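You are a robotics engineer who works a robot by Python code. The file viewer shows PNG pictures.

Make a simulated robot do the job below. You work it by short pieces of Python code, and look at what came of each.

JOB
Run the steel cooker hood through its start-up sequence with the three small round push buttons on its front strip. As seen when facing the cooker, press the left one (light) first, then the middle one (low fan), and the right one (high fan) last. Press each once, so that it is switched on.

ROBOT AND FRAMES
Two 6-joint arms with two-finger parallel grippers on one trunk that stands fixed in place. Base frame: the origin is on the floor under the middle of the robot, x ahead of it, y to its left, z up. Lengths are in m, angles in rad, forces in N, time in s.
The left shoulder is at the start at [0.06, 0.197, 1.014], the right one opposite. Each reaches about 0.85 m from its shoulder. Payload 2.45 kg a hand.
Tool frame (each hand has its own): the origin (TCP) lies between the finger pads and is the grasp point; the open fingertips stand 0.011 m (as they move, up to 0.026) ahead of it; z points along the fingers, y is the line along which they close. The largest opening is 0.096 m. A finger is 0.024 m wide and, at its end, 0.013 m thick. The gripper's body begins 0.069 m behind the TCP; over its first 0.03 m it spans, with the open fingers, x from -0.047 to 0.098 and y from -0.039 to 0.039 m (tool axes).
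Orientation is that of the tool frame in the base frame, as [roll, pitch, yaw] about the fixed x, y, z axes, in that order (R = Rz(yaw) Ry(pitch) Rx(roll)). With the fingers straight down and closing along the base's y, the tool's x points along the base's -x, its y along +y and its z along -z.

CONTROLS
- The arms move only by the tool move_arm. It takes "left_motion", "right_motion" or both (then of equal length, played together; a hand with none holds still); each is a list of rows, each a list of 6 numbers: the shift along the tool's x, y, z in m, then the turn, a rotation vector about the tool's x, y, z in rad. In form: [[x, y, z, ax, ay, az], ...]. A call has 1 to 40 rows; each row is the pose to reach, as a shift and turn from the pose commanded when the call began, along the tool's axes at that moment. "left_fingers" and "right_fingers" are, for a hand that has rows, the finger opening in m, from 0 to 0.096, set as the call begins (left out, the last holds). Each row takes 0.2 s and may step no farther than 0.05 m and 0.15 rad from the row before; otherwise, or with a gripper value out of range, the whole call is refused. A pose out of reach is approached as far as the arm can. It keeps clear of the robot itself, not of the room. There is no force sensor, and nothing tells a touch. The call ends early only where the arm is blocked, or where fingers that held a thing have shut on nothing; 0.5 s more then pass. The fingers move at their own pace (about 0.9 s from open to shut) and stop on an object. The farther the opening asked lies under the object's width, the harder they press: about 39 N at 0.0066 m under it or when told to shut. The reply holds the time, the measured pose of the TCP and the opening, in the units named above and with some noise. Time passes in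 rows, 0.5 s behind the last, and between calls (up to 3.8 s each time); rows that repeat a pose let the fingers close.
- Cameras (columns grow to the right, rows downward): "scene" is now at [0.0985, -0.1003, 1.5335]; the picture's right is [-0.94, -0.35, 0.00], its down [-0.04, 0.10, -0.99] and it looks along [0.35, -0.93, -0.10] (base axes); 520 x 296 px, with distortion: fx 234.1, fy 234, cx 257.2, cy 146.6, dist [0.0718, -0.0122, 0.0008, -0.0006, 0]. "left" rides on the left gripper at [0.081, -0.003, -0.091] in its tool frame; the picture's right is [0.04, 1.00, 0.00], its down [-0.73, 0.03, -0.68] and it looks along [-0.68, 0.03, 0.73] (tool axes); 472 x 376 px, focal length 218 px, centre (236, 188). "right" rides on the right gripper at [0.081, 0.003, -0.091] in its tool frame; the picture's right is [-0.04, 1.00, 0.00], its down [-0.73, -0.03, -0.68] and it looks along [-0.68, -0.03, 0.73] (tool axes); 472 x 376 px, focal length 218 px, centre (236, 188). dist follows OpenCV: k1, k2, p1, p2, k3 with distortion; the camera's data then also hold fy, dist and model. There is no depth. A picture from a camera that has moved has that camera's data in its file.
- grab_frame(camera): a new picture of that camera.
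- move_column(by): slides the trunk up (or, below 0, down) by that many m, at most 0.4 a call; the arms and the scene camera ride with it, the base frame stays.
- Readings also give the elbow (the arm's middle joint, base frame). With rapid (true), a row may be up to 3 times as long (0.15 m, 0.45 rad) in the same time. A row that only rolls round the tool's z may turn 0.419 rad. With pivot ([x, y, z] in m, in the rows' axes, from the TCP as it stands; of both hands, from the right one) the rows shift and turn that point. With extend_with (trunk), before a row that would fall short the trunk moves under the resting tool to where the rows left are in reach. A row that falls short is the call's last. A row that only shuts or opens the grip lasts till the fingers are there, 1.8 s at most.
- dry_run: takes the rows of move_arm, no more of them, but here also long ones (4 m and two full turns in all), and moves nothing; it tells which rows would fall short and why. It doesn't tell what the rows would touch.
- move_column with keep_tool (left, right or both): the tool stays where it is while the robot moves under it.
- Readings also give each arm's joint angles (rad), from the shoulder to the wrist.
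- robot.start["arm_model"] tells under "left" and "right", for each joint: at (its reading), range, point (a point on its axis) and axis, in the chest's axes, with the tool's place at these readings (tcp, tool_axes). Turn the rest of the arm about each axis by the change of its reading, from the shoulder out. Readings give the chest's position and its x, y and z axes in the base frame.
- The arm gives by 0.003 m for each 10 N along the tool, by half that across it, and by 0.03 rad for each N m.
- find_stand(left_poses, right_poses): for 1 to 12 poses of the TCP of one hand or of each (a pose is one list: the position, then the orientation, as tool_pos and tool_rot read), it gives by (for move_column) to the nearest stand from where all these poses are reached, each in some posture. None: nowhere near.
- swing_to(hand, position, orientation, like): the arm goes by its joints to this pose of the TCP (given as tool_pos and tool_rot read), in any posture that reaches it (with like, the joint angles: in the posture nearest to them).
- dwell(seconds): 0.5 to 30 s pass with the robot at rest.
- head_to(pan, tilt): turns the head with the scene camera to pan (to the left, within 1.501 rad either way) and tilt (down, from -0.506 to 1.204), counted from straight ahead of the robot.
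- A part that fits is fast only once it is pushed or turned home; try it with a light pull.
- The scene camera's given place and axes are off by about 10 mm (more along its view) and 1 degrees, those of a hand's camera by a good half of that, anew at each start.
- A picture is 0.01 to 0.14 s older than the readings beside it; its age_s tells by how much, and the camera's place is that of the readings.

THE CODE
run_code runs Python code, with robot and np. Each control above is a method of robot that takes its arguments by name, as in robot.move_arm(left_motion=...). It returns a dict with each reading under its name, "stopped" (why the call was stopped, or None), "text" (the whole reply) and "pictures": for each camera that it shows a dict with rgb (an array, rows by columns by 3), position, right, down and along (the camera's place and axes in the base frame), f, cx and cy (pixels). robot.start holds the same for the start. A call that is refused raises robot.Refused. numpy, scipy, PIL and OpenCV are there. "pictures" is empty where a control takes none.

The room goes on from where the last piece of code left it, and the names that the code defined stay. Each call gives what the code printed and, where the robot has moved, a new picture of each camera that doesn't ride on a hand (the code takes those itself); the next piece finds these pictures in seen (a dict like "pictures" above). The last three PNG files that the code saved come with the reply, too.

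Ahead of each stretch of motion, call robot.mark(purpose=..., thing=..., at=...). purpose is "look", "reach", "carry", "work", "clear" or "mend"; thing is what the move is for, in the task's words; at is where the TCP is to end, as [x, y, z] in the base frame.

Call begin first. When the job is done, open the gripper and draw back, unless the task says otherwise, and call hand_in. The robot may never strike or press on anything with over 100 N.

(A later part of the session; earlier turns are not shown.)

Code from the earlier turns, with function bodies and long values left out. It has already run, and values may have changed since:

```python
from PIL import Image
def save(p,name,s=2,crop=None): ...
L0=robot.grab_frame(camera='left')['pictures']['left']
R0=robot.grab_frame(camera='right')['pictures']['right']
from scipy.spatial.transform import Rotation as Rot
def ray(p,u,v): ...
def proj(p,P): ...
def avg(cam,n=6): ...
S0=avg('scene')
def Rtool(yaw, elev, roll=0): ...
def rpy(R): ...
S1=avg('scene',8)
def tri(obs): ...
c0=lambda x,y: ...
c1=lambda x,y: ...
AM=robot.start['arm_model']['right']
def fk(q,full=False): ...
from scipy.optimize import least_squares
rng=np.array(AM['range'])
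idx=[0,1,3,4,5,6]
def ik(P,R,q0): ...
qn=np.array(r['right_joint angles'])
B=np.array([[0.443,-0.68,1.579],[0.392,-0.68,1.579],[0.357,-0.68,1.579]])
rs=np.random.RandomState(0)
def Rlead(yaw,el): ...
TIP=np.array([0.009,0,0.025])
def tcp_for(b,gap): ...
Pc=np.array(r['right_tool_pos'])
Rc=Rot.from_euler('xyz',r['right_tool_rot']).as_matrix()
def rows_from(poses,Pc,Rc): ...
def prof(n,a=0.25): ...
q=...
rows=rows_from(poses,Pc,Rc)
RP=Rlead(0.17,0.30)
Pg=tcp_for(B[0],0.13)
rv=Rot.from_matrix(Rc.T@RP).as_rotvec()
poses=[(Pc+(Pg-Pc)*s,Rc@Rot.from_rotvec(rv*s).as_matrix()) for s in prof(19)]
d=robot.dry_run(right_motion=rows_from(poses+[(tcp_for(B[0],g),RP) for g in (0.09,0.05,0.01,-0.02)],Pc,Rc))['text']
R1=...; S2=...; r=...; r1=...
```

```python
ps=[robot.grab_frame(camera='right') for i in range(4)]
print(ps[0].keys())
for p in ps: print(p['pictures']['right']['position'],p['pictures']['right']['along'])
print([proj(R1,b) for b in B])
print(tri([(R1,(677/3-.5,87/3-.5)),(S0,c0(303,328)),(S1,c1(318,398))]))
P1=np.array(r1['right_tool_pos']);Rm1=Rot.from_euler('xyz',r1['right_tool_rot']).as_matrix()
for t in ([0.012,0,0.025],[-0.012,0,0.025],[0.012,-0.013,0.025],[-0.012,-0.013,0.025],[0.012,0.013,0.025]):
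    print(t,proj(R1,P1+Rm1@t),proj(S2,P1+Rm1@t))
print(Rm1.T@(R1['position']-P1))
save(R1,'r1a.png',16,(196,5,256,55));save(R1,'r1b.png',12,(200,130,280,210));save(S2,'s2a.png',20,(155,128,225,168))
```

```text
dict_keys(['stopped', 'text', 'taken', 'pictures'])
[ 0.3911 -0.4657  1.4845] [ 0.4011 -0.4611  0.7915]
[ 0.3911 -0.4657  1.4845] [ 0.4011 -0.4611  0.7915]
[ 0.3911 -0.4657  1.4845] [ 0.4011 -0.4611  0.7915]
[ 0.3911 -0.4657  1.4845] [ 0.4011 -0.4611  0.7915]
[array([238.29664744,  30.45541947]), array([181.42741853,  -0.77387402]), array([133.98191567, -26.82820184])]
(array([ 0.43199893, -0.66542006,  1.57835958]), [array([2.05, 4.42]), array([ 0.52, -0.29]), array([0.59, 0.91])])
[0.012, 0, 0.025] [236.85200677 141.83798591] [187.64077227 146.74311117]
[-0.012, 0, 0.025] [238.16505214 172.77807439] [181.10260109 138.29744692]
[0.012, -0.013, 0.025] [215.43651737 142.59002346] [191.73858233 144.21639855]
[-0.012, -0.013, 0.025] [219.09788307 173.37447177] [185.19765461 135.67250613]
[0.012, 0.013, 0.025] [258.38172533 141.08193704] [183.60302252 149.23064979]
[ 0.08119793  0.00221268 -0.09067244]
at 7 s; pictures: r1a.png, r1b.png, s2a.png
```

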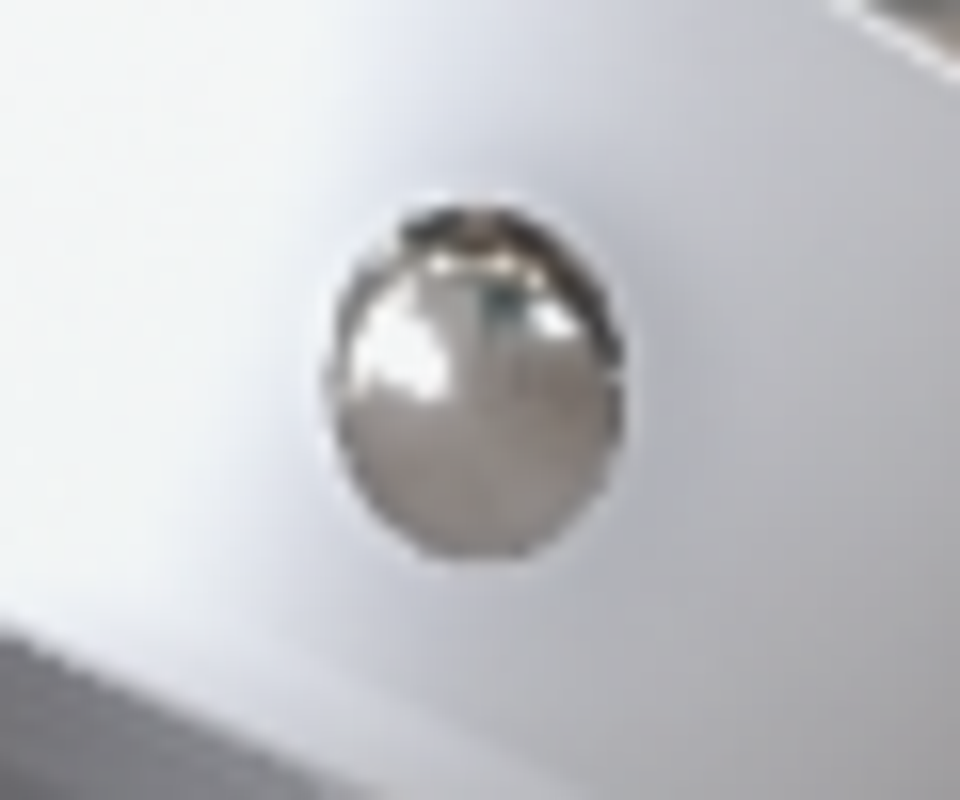

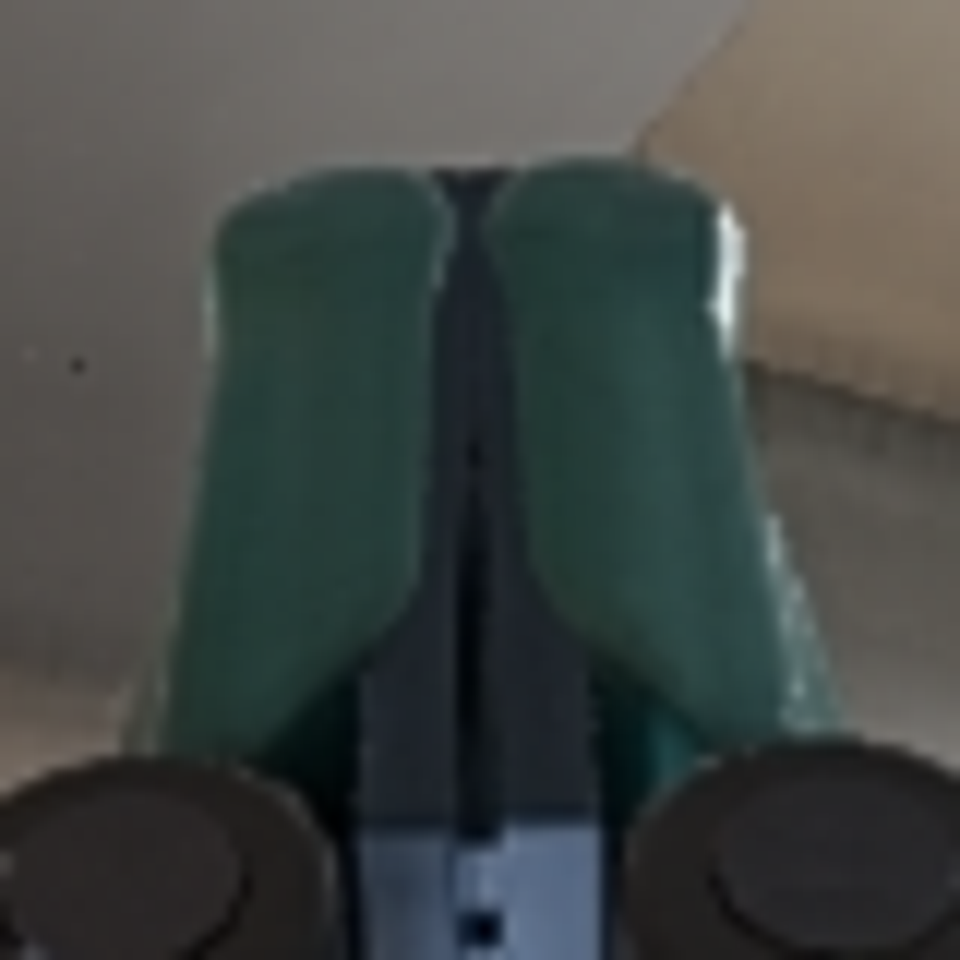

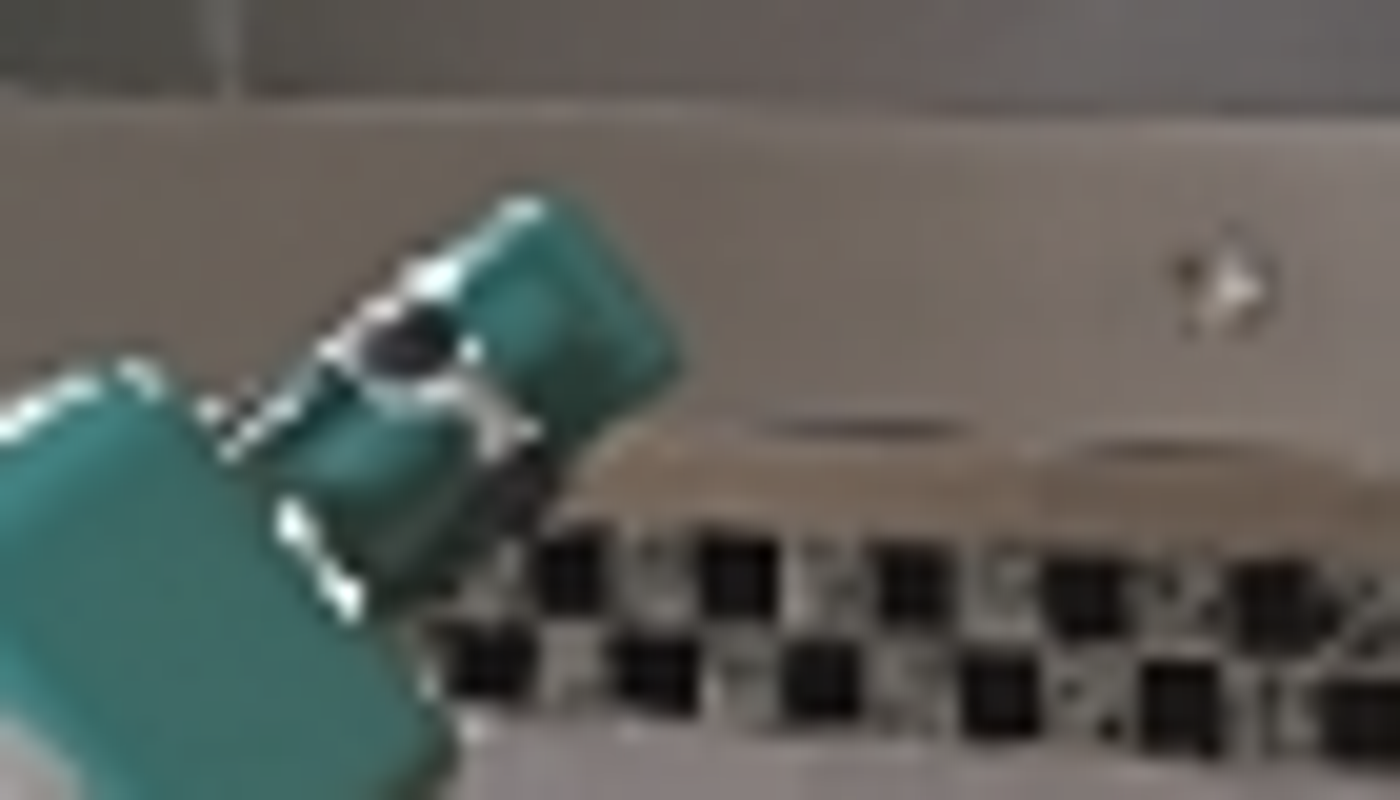

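```python
cur=np.array([0.4408,-0.5236,1.5795])
def go(pts,fingers=None):
    global cur,r
    rows=[np.r_[RP.T@(np.array(p)-cur),0,0,0].tolist() for p in pts]
    kw={} if fingers is None else dict(right_fingers=fingers)
    r=robot.move_arm(right_motion=rows,**kw);cur=np.array(pts[-1])
    print('cmd',cur.round(4),'meas',r['right_tool_pos'],r['right_tool_rot'],r['right_finger_gap'],r['right_joint angles'],r['stopped'],r['chest position'])
    return r
def line(a,b,n): return [a+(b-a)*s for s in prof(n,0.35)]
b1=np.array([0.431,-0.675,1.581])
T=tcp_for(b1,0.04)
robot.mark(purpose='reach',thing='left button (light) of the cooker hood',at=T.tolist())
r2=go(line(cur,T,6))
R2=avg('right');S3=avg('scene')
print({k:v for k,v in R2.items() if k!='rgb'})
save(R2,'r2.png',3);save(S3,'s3a.png',16,(180,122,280,172))
```

```text
cmd [ 0.431  -0.6084  1.581 ] meas [0.4317, -0.6078, 1.5821] [-1.017, 0.97, -2.503] 0.0001 [0.154, 0.129, 0.0, 1.138, -2.152, 1.108, 0.927] None [-0.0008, 0.0005, 1.1121]
{'position': array([ 0.3824, -0.55  ,  1.4854]), 'right': array([ 0.8945,  0.011 , -0.4469]), 'down': array([0.1979, 0.8867, 0.4179]), 'along': array([ 0.4009, -0.4623,  0.791 ]), 'f': 218.0, 'cx': 236.0, 'cy': 188.0, 'age_s': 0.018}
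at 8 s; pictures: scene, r2.png, s3a.png
```

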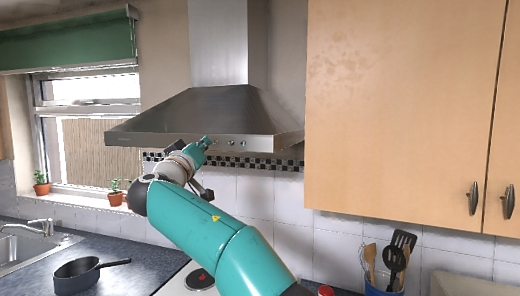

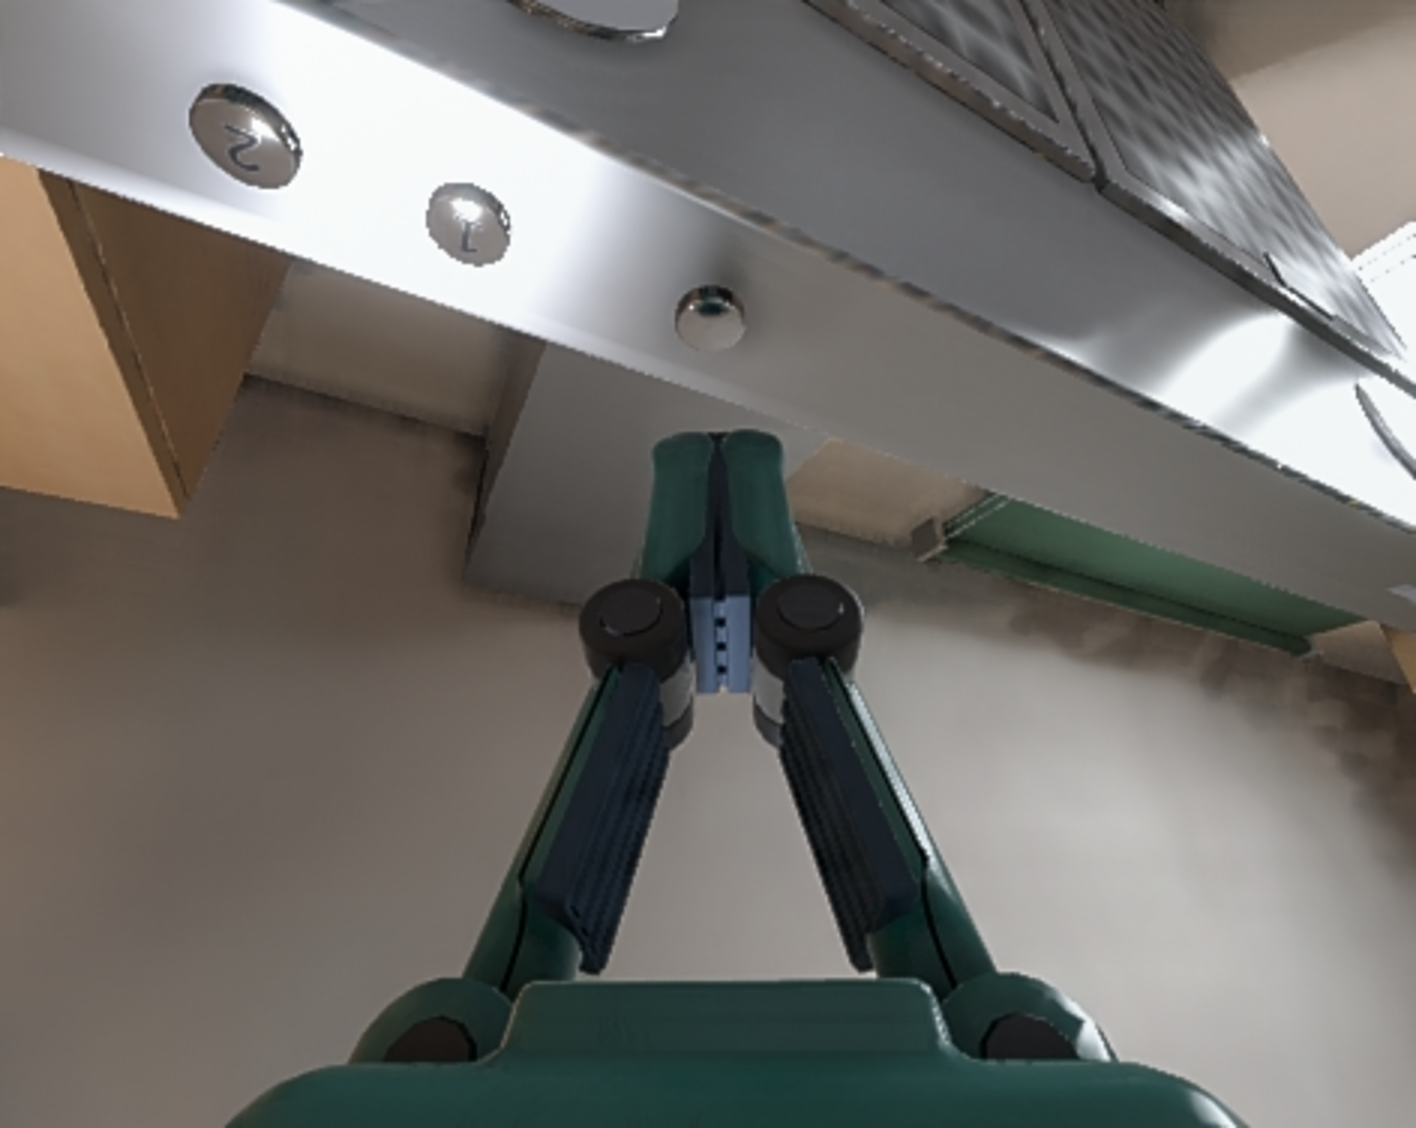

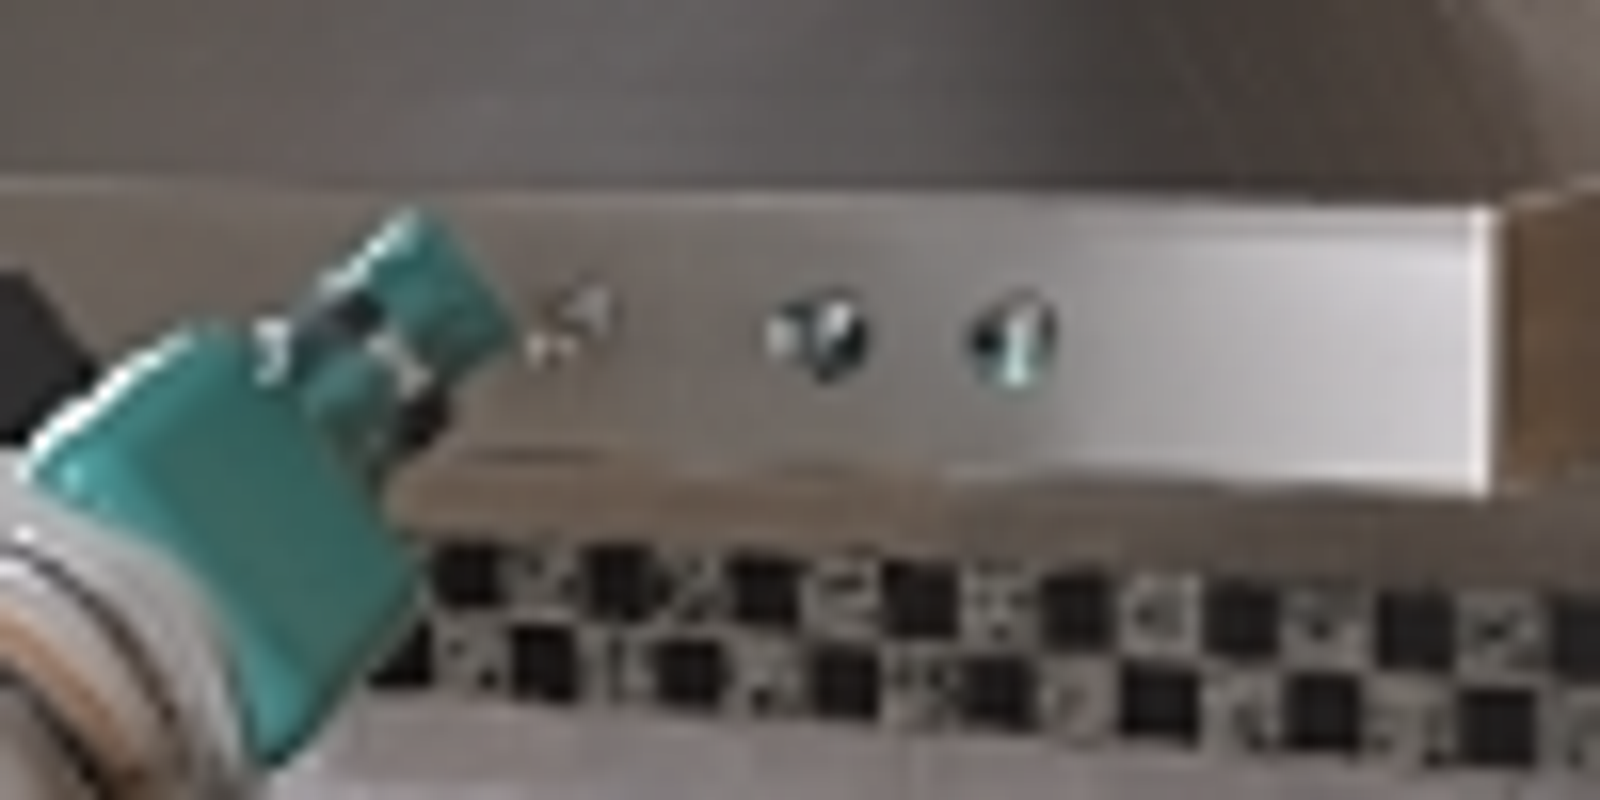

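```python
h=lambda x,y:(x/3-.5,y/3-.5)
Pb,e=tri([(R1,h(677.5,87)),(R2,h(710.5,318))]);print(Pb,e)
def onY(p,uv,y):
    d=ray(p,*uv);return p['position']+d*((y-p['position'][1])/d[1])
for uv in [h(710.5,318),h(468,224),h(245,136)]: print(onY(R2,uv,Pb[1]))
print('dia',np.linalg.norm(onY(R2,h(675,318),Pb[1])-onY(R2,h(746,318),Pb[1])),onY(R2,h(710,285),Pb[1])-onY(R2,h(710,351),Pb[1]))
print('lower edge',[onY(R2,h(*a),Pb[1]-.002).round(4) for a in [(400,55),(700,203),(1100,392),(1400,528)]])
print('upper edge',[onY(R2,h(*a),Pb[1]-.002).round(4) for a in [(0,156),(290,258),(545,343),(825,437),(1380,622)]])
P2=cur.copy()
for t in ([0.012,0,0.025],[0.011,0,0.0255],[0.01,0,0.025]): print(P2+RP@t,proj(R2,P2+RP@t))
tip=onY(R2,(239.3,143.7),(P2+RP@[0.011,0,0.025])[1]);print('tip seen',tip,RP.T@(tip-P2))
save(R2,'r2a.png',24,(216,88,256,123));save(R2,'r2b.png',10,(55,20,180,100))
```

```text
[ 0.42872199 -0.66289795  1.57485572] [array([-0.01, -0.  ]), array([-0.,  0.])]
[ 0.42872459 -0.66289795  1.57485369]
[ 0.37842207 -0.66289795  1.57502748]
[ 0.34331174 -0.66289795  1.5748618 ]
dia 0.015363769975497198 [-0.00803592  0.         -0.01605611]
lower edge [array([ 0.3649, -0.6649,  1.5524]), array([ 0.4159, -0.6649,  1.5536]), array([ 0.5291, -0.6649,  1.5541]), array([ 0.688 , -0.6649,  1.553 ])]
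upper edge [array([ 0.305 , -0.6649,  1.5986]), array([ 0.3479, -0.6649,  1.5996]), array([ 0.3987, -0.6649,  1.5995]), array([ 0.4766, -0.6649,  1.5995]), array([ 0.7921, -0.6649,  1.5986])]
[ 0.42964459 -0.63601049  1.57852174] [235.50271241 141.88378177]
[ 0.43017721 -0.63614444  1.57949559] [235.57154927 142.88845549]
[ 0.4305482  -0.63533683  1.58017391] [235.63383195 144.74297261]
tip seen [ 0.43231469 -0.63567366  1.5786754 ] [0.01055325 0.00226889 0.02515982]
at 8 s; pictures: r2a.png, r2b.png
```

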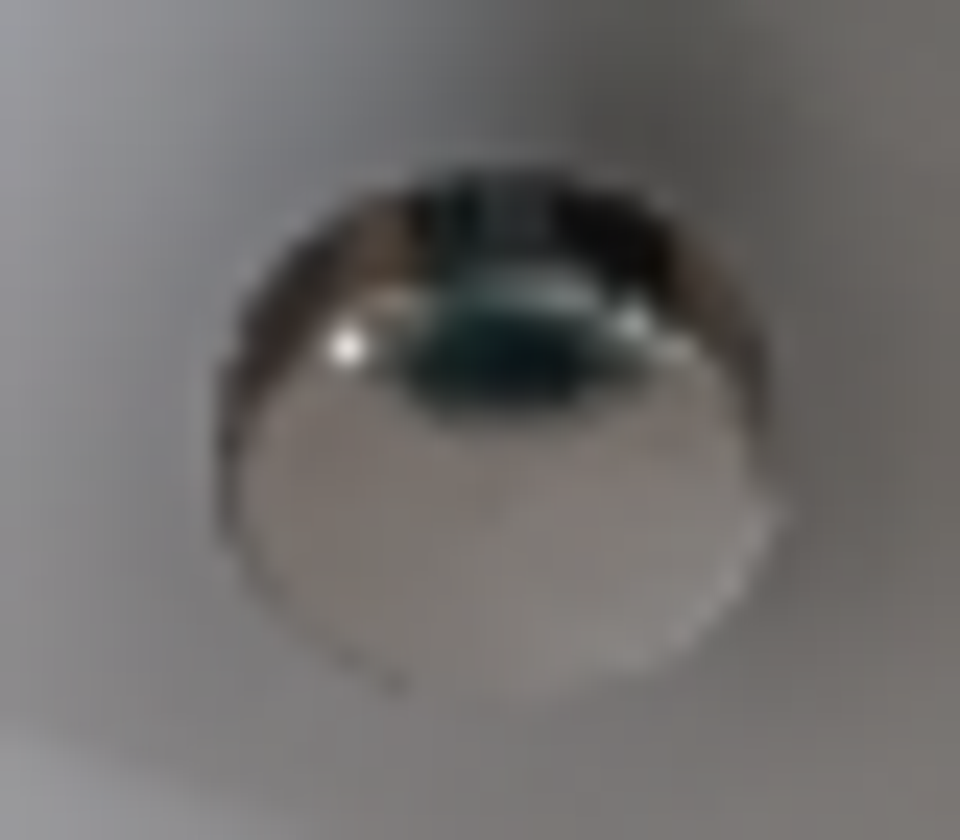

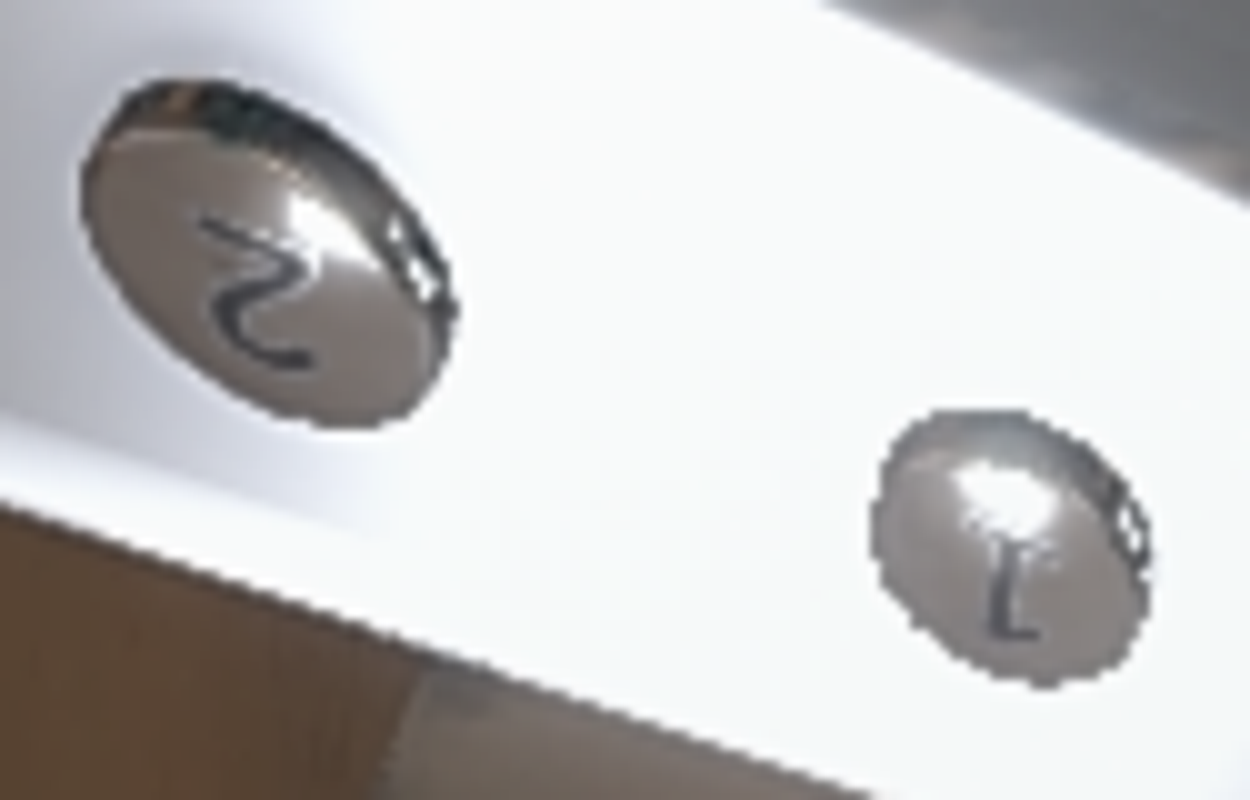

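```python
def two(p,c1_,c2_,name,s=10):
    im=Image.fromarray(p['rgb']);a=im.crop(c1_);b=im.crop(c2_)
    o=Image.new('RGB',((a.width+b.width)*s,a.height*s));o.paste(a.resize((a.width*s,a.height*s),Image.BICUBIC),(0,0));o.paste(b.resize((b.width*s,b.height*s),Image.BICUBIC),(a.width*s,0));o.point(lambda v:int(255*(v/255)**0.7)).save(name)
two(R0,(95,150,175,270),(315,150,395,270),'r0z.png',9)
two(L0,(100,145,180,265),(305,145,385,265),'l0z.png',9)
```

```text
at 8 s; pictures: r0z.png, l0z.png
```

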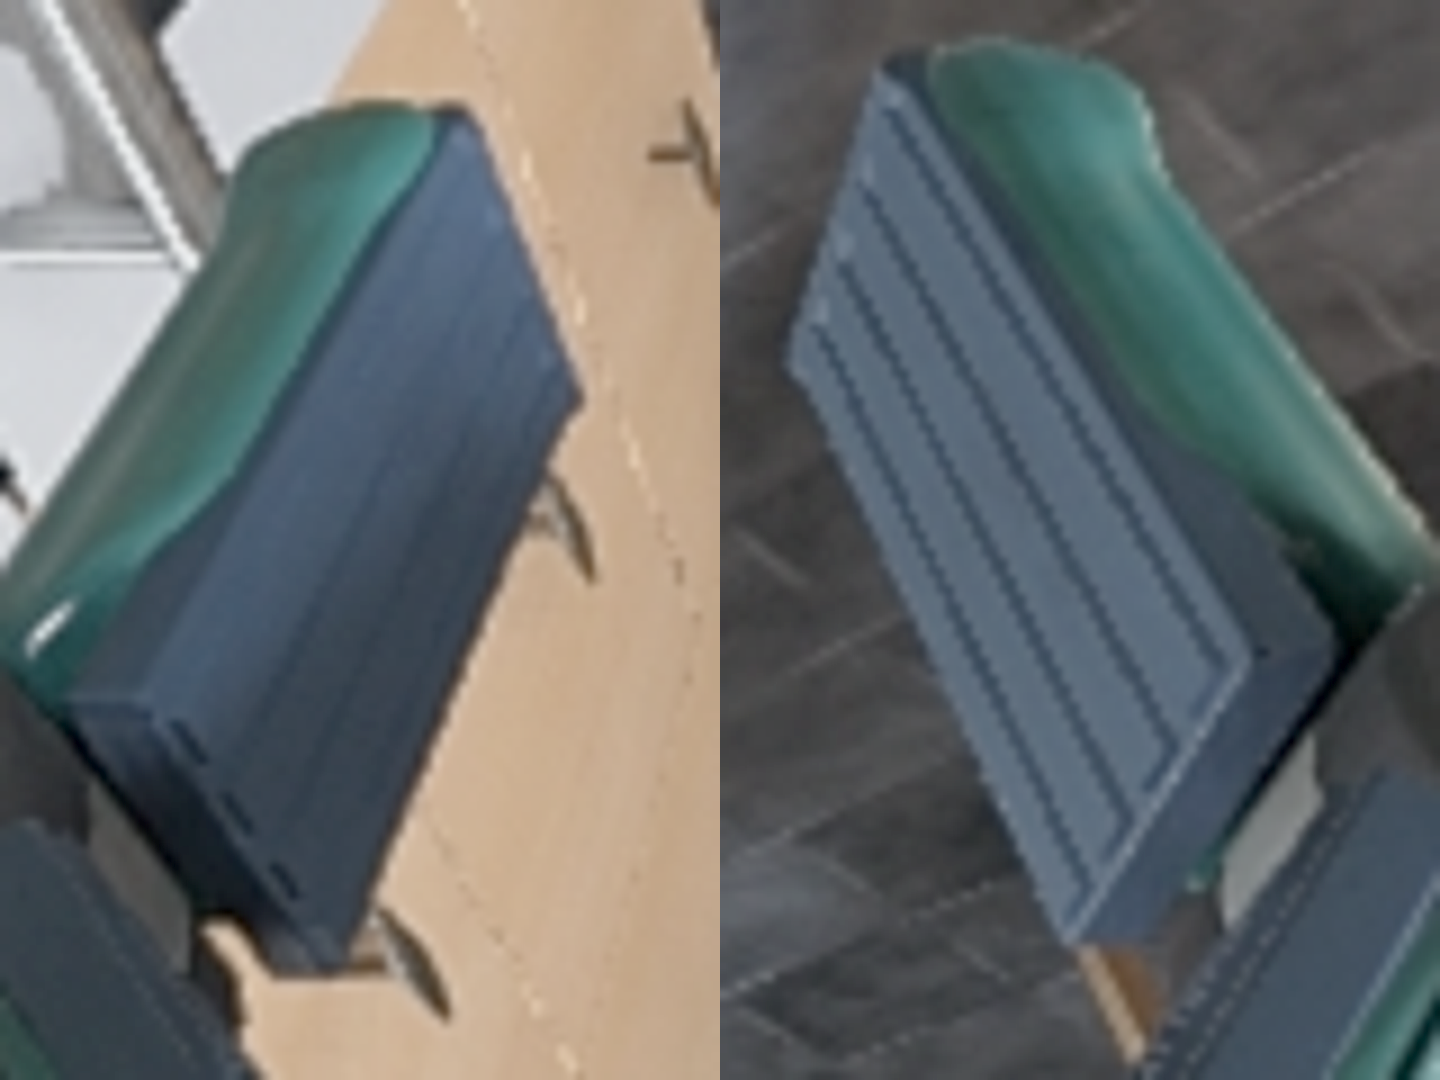

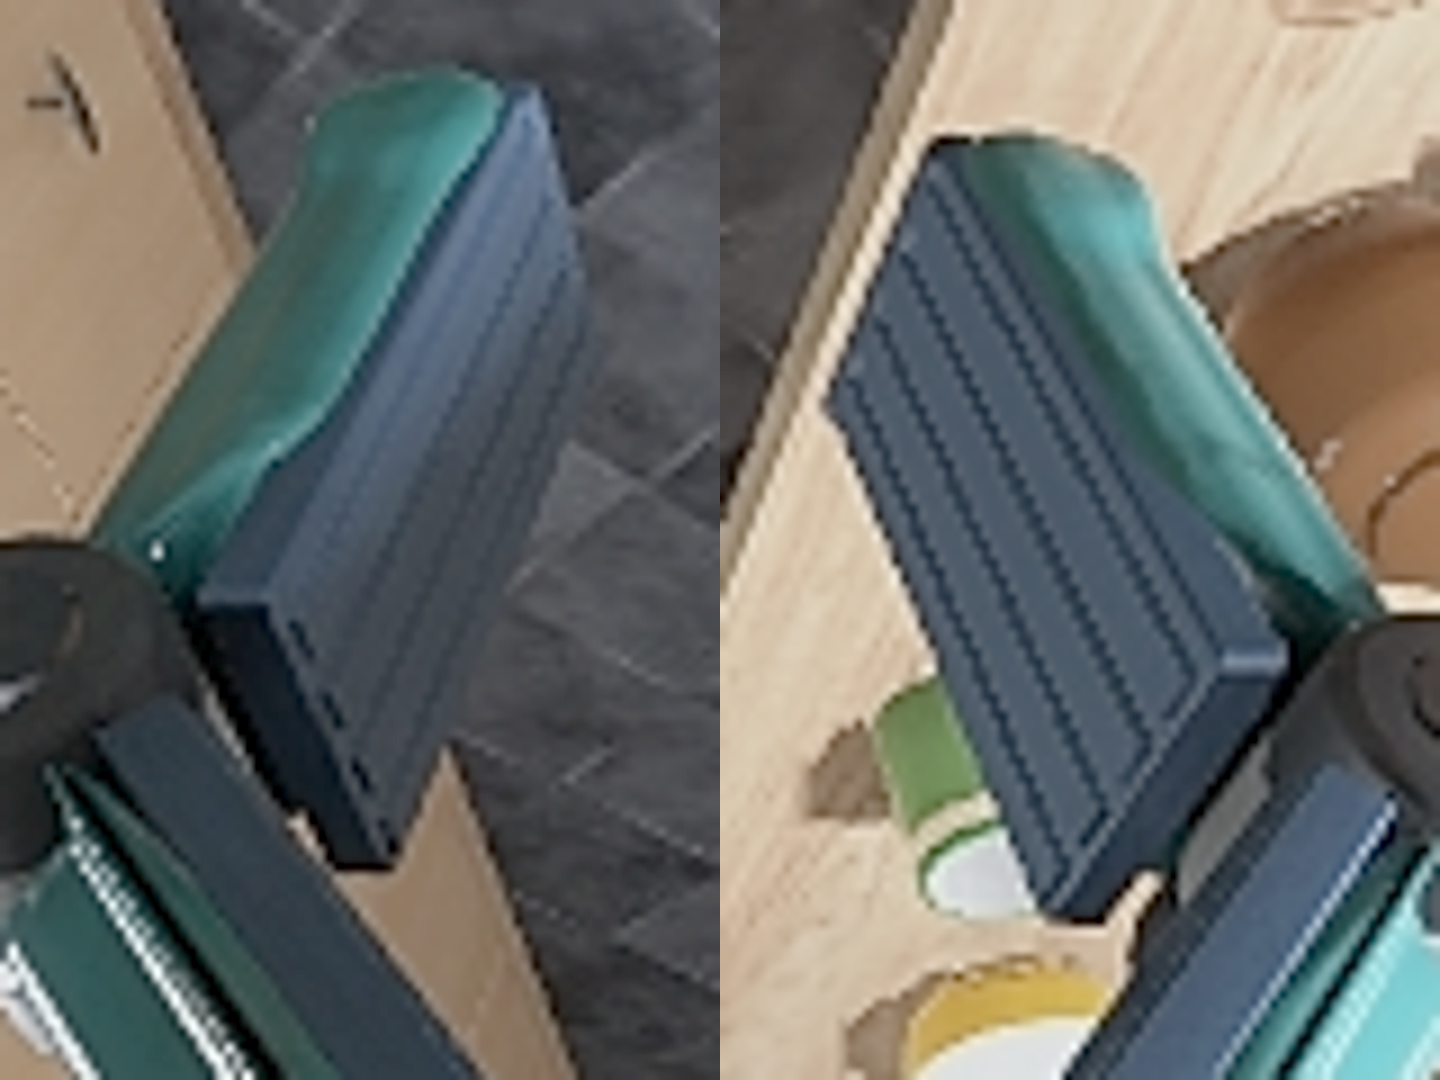

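```python
def pz(x,y,ox1,ox2,oy): return ((ox1+x/9 if x<720 else ox2+(x-720)/9)-.5,oy+y/9-.5)
obsR=[pz(*a,95,315,150) for a in [(468,108),(585,400),(152,705),(343,972),(880,66),(785,368),(1252,655),(1068,945)]]
obsL=[pz(*a,100,305,145) for a in [(536,85),(597,318),(268,605),(392,866),(930,145),(825,405),(1225,665),(1042,912)]]
def pads(w,zb,g,zt=0.0108): return np.array([[sx*w,sy*g/2,z] for sy in(-1,1) for z in(zt,zb) for sx in(1,-1)])
def camtool(p,P,rp):
    R=Rot.from_euler('xyz',rp).as_matrix();return R.T@(p['position']-P),R.T@np.c_[p['right'],p['down'],p['along']]
_,CR=camtool(R0,robot.start['right_tool_pos'],robot.start['right_tool_rot']);cR=np.array([0.081,0.003,-0.091])
_,CL=camtool(L0,robot.start['left_tool_pos'],robot.start['left_tool_rot']);cL=np.array([0.081,-0.003,-0.091])
def pr(X,c,C,d):
    Cc=C@Rot.from_rotvec(d[3:]).as_matrix();Y=(X-(c+C@d[:3]))@Cc;return Y[:,:2]/Y[:,2:]*218+[236,188]
sig=np.array([.004,.004,.008,.008,.008,.008])
def f(x):
    return np.r_[(pr(pads(x[12],x[13],.0961),cR,CR,x[:6])-obsR).ravel()/.6,(pr(pads(x[12],x[13],.0959),cL,CL,x[6:12])-obsL).ravel()/.6,x[:6]/sig,x[6:12]/sig]
s=least_squares(f,np.r_[np.zeros(12),0.011,-0.026]);print(s.x.round(4),np.abs(s.fun).max())
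dR=s.x[:6]
print('closed tip',[pr(np.array([[s.x[12],0,z]]),cR,CR,dR) for z in (0.023,0.024,0.025,0.026)])
def fix(p):
    C=np.c_[p['right'],p['down'],p['along']];q=dict(p);q['position']=p['position']+C@dR[:3];C=C@Rot.from_rotvec(dR[3:]).as_matrix();q['right'],q['down'],q['along']=C.T;return q
Pb,e=tri([(fix(R1),h(677.5,87)),(fix(R2),h(710.5,318))]);print(Pb,e)
BB=np.array([onY(fix(R2),uv,Pb[1]) for uv in [h(710.5,318),h(468,224),h(245,136)]]);print(BB)
print('tcp from cam',R2['position']-np.c_[R2['right'],R2['down'],R2['along']]@CR.T@cR,R1['position']-np.c_[R1['right'],R1['down'],R1['along']]@CR.T@cR)
print('tip',onY(fix(R2),(239.3,143.7),(P2+RP@[0.011,0,0.0245])[1]),P2+RP@[0.011,0,0.0245])
```

```text
[-0.0025 -0.0005  0.0102  0.022   0.0054 -0.0051 -0.0045  0.0005 -0.0001
  0.0024  0.0014 -0.0085  0.0109 -0.032 ] 4.1556416227686555
closed tip [array([[238.98668335, 147.16317398]]), array([[238.96699251, 146.2317758 ]]), array([[238.94754109, 145.31170196]]), array([[238.92832473, 144.40274718]])]
[ 0.42801876 -0.66581583  1.57797288] [array([-0.02, -0.  ]), array([0., 0.])]
[[ 0.42801865 -0.66581583  1.57797296]
 [ 0.37965841 -0.66581583  1.57892751]
 [ 0.34560929 -0.66581583  1.57932539]]
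tcp from cam [ 0.43088497 -0.60841697  1.58074106] [ 0.43960717 -0.52397234  1.57990614]
tip [ 0.42922927 -0.63520288  1.57737279] [ 0.43001558 -0.63520288  1.57920007]
at 8 s; pictures: none, as the robot has not moved
```

```python
def fx(p,d):
    C=np.c_[p['right'],p['down'],p['along']];q=dict(p);q['position']=p['position']+C@d[:3];C=C@Rot.from_rotvec(d[3:]).as_matrix();q['right'],q['down'],q['along']=C.T;return q
def pads2(w,zb,gt,gb,zt): return np.array([[sx*w,sy*g/2,z] for sy in(-1,1) for z,g in((zt,gt),(zb,gb)) for sx in(1,-1)])
P1c=np.array([0.4400,-0.5238,1.5798]);P2c=np.array([0.4310,-0.6083,1.5811])
def f(x,show=False):
    dR,dL,dS=x[:6],x[6:12],x[12:18];w,zb,gt,gb,zt,zc=x[18:24];xs=x[24:27];y,z,sl=x[27:30];zl,zu=x[30:32]
    Bs=[np.array([a,y+sl*(a-.43),z]) for a in xs]
    r1_,r2_=fx(R1,dR),fx(R2,dR);s0,s1,s2,s3=[fx(p,dS) for p in(S0,S1,S2,S3)]
    def onP(p,uv):
        d=ray(p,*uv);n=np.array([-sl,1,0]);return p['position']+d*((np.array([.43,y-.002,0])-p['position'])@n/(d@n))
    o=dict(padR=(pr(pads2(w,zb,gt,gb,zt),cR,CR,dR)-obsR).ravel()/.6,padL=(pr(pads2(w,zb,gt,gb,zt),cL,CL,dL)-obsL).ravel()/.6,
      pri=np.r_[dR/sig,dL/sig,dS/(sig*1.8),(gt-.0955)/.001,(gb-.096)/.002,(zt-.0108)/.0006,(zc-.025)/.001,sl/.02],
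      tip=(pr(np.array([[w,0,zc]]),cR,CR,dR)[0]-[239.3,143.7])/.6,
      h=np.r_[proj(r1_,Bs[0])-h(677.5,87),np.ravel([proj(r2_,b)-uv for b,uv in zip(Bs,[h(710.5,318),h(468,224),h(245,136)])])]/.6,
      s=np.r_[np.ravel([proj(s0,b)-c0(*uv) for b,uv in zip(Bs,[(303,328),(625,320),(865,314)])]),np.ravel([proj(s1,b)-c1(*uv) for b,uv in zip(Bs,[(318,398),(640,415),(870,422)])])]/.3,
      e=np.r_[[onP(r2_,h(*a))[2]-zl for a in [(400,55),(700,203),(1100,392),(1400,528)]],[onP(r2_,h(*a))[2]-zu for a in [(0,156),(290,258),(545,343),(825,437),(1380,622)]]]/.001,
      sf=np.r_[proj(s2,P1c+RP@[.0115,-.012,.023])-[188.7,145.5],proj(s3,P2c+RP@[.0115,-.012,.023])-[180+518/16-.5,122+335/16-.5]]/.8)
    if show:
        for k,v in o.items(): print(k,np.round(v,1))
    return np.concatenate(list(o.values()))
x0=np.r_[np.zeros(18),.011,-.03,.096,.096,.0108,.025,.43,.38,.345,-.667,1.58,0,1.556,1.603]
s=least_squares(f,x0,x_scale=0.01,diff_step=None);f(s.x,True);print(s.x.round(4));print(np.sqrt(np.diag(np.linalg.inv(s.jac.T@s.jac))).round(4))
```

```text
padR [ 1.8  1.1 -0.4 -1.4 -0.3 -0.2 -0.7  1.1  0.6  0.6  1.  -2.  -0.7  0.1
 -0.1 -0.3]
padL [-0.3 -1.4  0.1  4.9  0.6 -1.7 -0.4 -0.3  0.2 -0.7 -0.1 -1.6 -0.6  0.3
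  0.5  1.1]
pri [-0.6 -0.7  1.3  0.2  0.5 -0.6 -1.2 -0.5 -0.1 -2.   0.3 -1.1  0.6 -0.2
 -0.8  0.1  0.3 -0.1 -0.4  0.8 -0.5  0.7 -0.5]
tip [-0.6  0.5]
h [ 0.2  0.3 -0.3 -0.   0.1 -0.3 -0.1  0. ]
s [-0.  -0.3  0.4 -0.2 -0.2 -0.2 -0.   0.9 -0.4 -0.1 -0.   0.1]
e [-0.7  0.4  0.8 -0.6 -0.7  0.3  0.2  0.3 -0.2]
sf [ 0.7  0.  -0.1 -0.2]
[-2.4000e-03 -3.0000e-03  1.0100e-02  1.4000e-03  4.1000e-03 -4.4000e-03
 -4.7000e-03 -1.9000e-03 -6.0000e-04 -1.5600e-02  2.7000e-03 -8.9000e-03
  4.6000e-03 -1.5000e-03 -1.2100e-02  1.7000e-03  4.9000e-03 -9.0000e-04
  1.1100e-02 -3.1300e-02  9.5100e-02  9.7600e-02  1.0500e-02  2.5700e-02
  4.3030e-01  3.8000e-01  3.4500e-01 -6.7060e-01  1.5826e+00 -9.3000e-03
  1.5608e+00  1.6070e+00]
[0.0006 0.0006 0.0011 0.0043 0.0045 0.0018 0.0007 0.0008 0.0012 0.0056
 0.0054 0.0022 0.0051 0.005  0.0036 0.008  0.0079 0.005  0.0001 0.0007
 0.0008 0.0009 0.0005 0.0007 0.0006 0.0005 0.0006 0.0012 0.0011 0.0049
 0.0011 0.0014]
at 8 s; pictures: none, as the robot has not moved
```

```python
dR=s.x[:6];dS=s.x[12:18]
BF=np.array([[0.4303,-0.6682,1.5826],[0.380,-0.6679,1.5826],[0.345,-0.6677,1.5826]])
TIP=np.array([0.0102,0,0.0257])
a=tcp_for(BF[0],0.008);T=tcp_for(BF[0],-0.006)
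robot.mark(purpose='work',thing='left button (light) of the cooker hood',at=T.tolist())
r3=go([cur+(a-cur)*.3,cur+(a-cur)*.7,a]+[tcp_for(BF[0],g) for g in(0.003,-0.001,-0.004,-0.006)])
R3=avg('right');S4=avg('scene')
def tcpcam(p): return (p['position']-np.c_[p['right'],p['down'],p['along']]@CR.T@cR).round(4)
print(tcpcam(R3))
save(R3,'r3.png',3);save(R3,'r3a.png',12,(200,110,280,180));save(S4,'s4.png',3)
```

```text
cmd [ 0.4308 -0.6466  1.5834] meas [0.4318, -0.6398, 1.5841] [-1.024, 0.971, -2.504] 0.0001 [0.244, 0.176, 0.0, 1.018, -2.108, 0.998, 0.908] None [0.0, 0.0011, 1.1127]
[ 0.4316 -0.6399  1.5828]
at 10 s; pictures: scene, r3.png, r3a.png, s4.png
```

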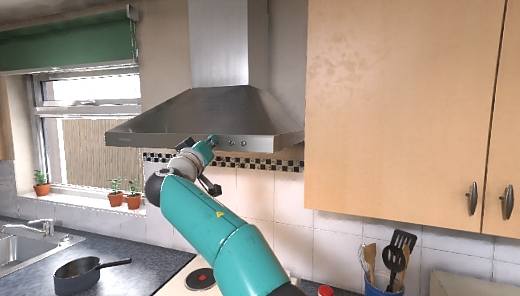

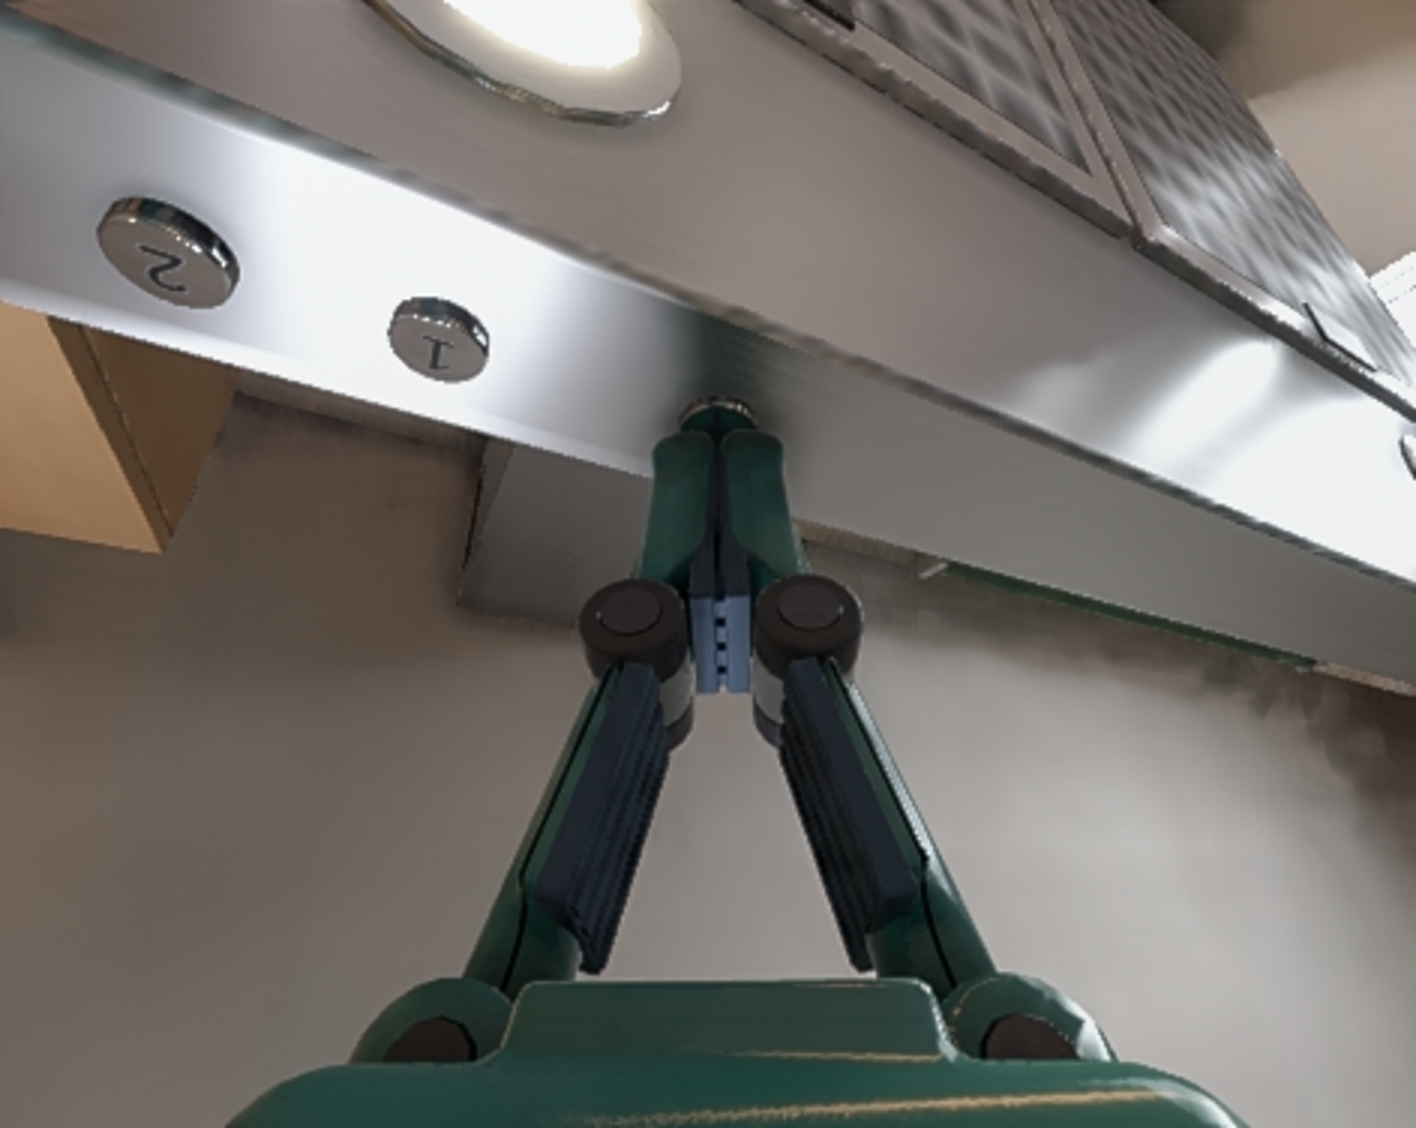

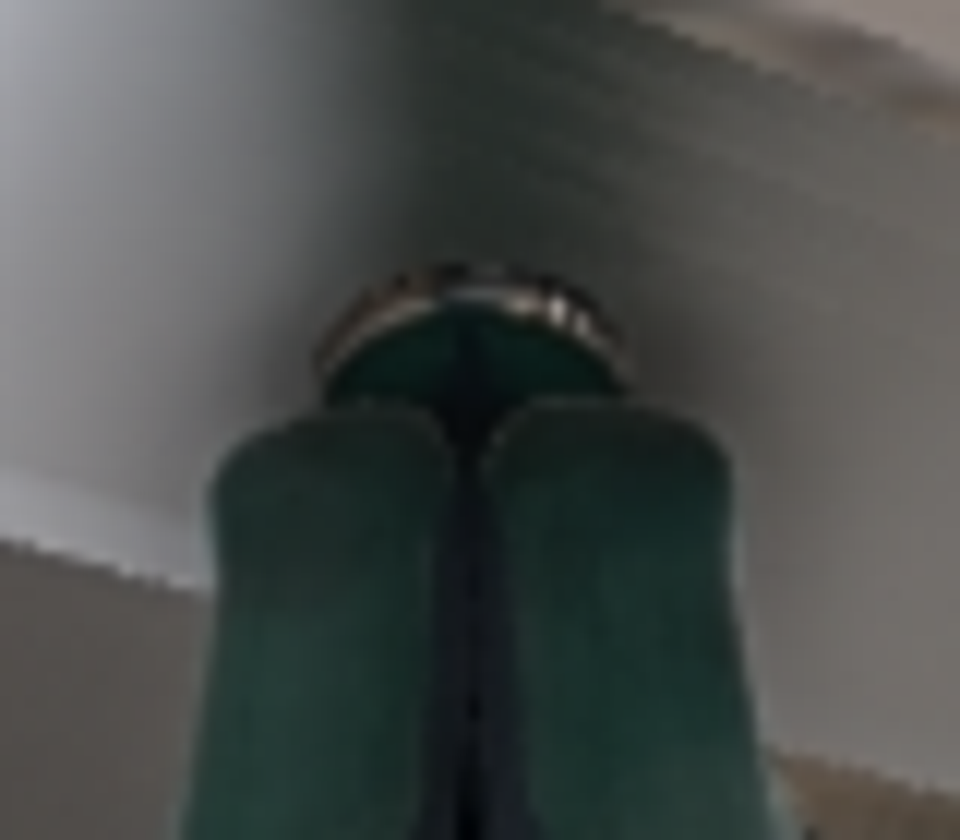

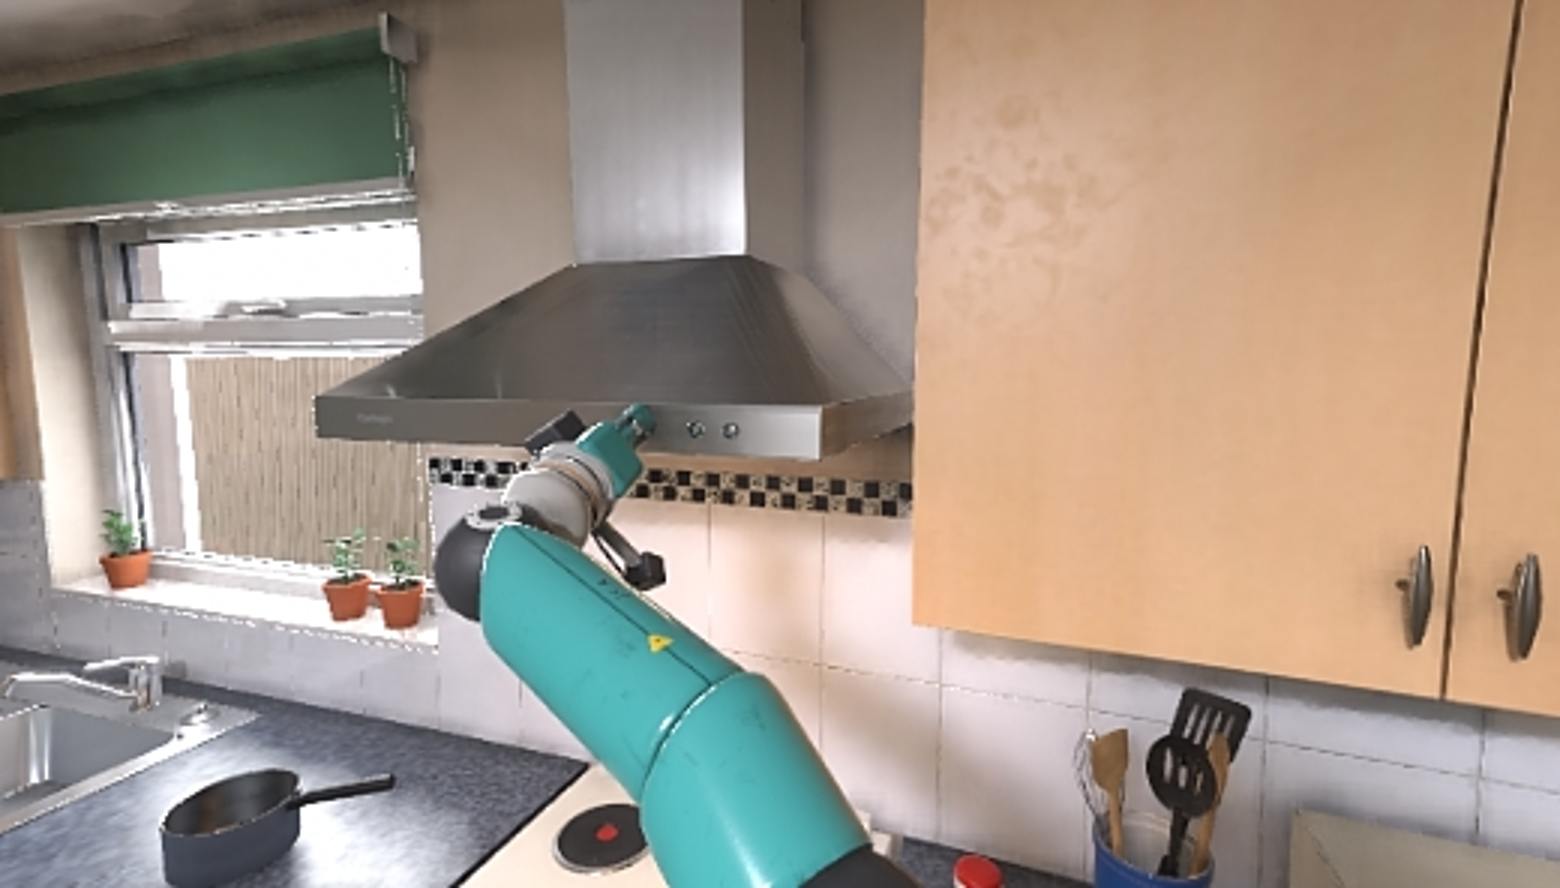

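```python
def hop(i,j):
    A,Bq=BF[i],BF[j]
    return [tcp_for(A,0.003),tcp_for(A+(Bq-A)*.08,0.015),tcp_for(A+(Bq-A)*.38,0.023),tcp_for(A+(Bq-A)*.75,0.023),tcp_for(A+(Bq-A)*.96,0.018),tcp_for(Bq,0.013)]
p=hop(0,1)
robot.mark(purpose='reach',thing='middle button (low fan) of the cooker hood',at=p[-1].tolist())
go(p);R4=avg('right');print(tcpcam(R4))
save(R4,'r4.png',3)
print([np.round((proj(fx(R4,dR),b+[0,-.0024,0])+.5)*3) for b in BF])
```

```text
cmd [ 0.3805 -0.6273  1.5834] meas [0.3818, -0.6274, 1.5821] [-1.015, 0.97, -2.499] 0.0001 [0.243, -0.012, 0.0, 1.276, -2.15, 1.037, 0.979] None [0.0006, -0.0001, 1.1126]
[ 0.3794 -0.6275  1.582 ]
[array([910., 450.]), array([719., 384.]), array([547., 324.])]
at 12 s; pictures: scene, r4.png
```

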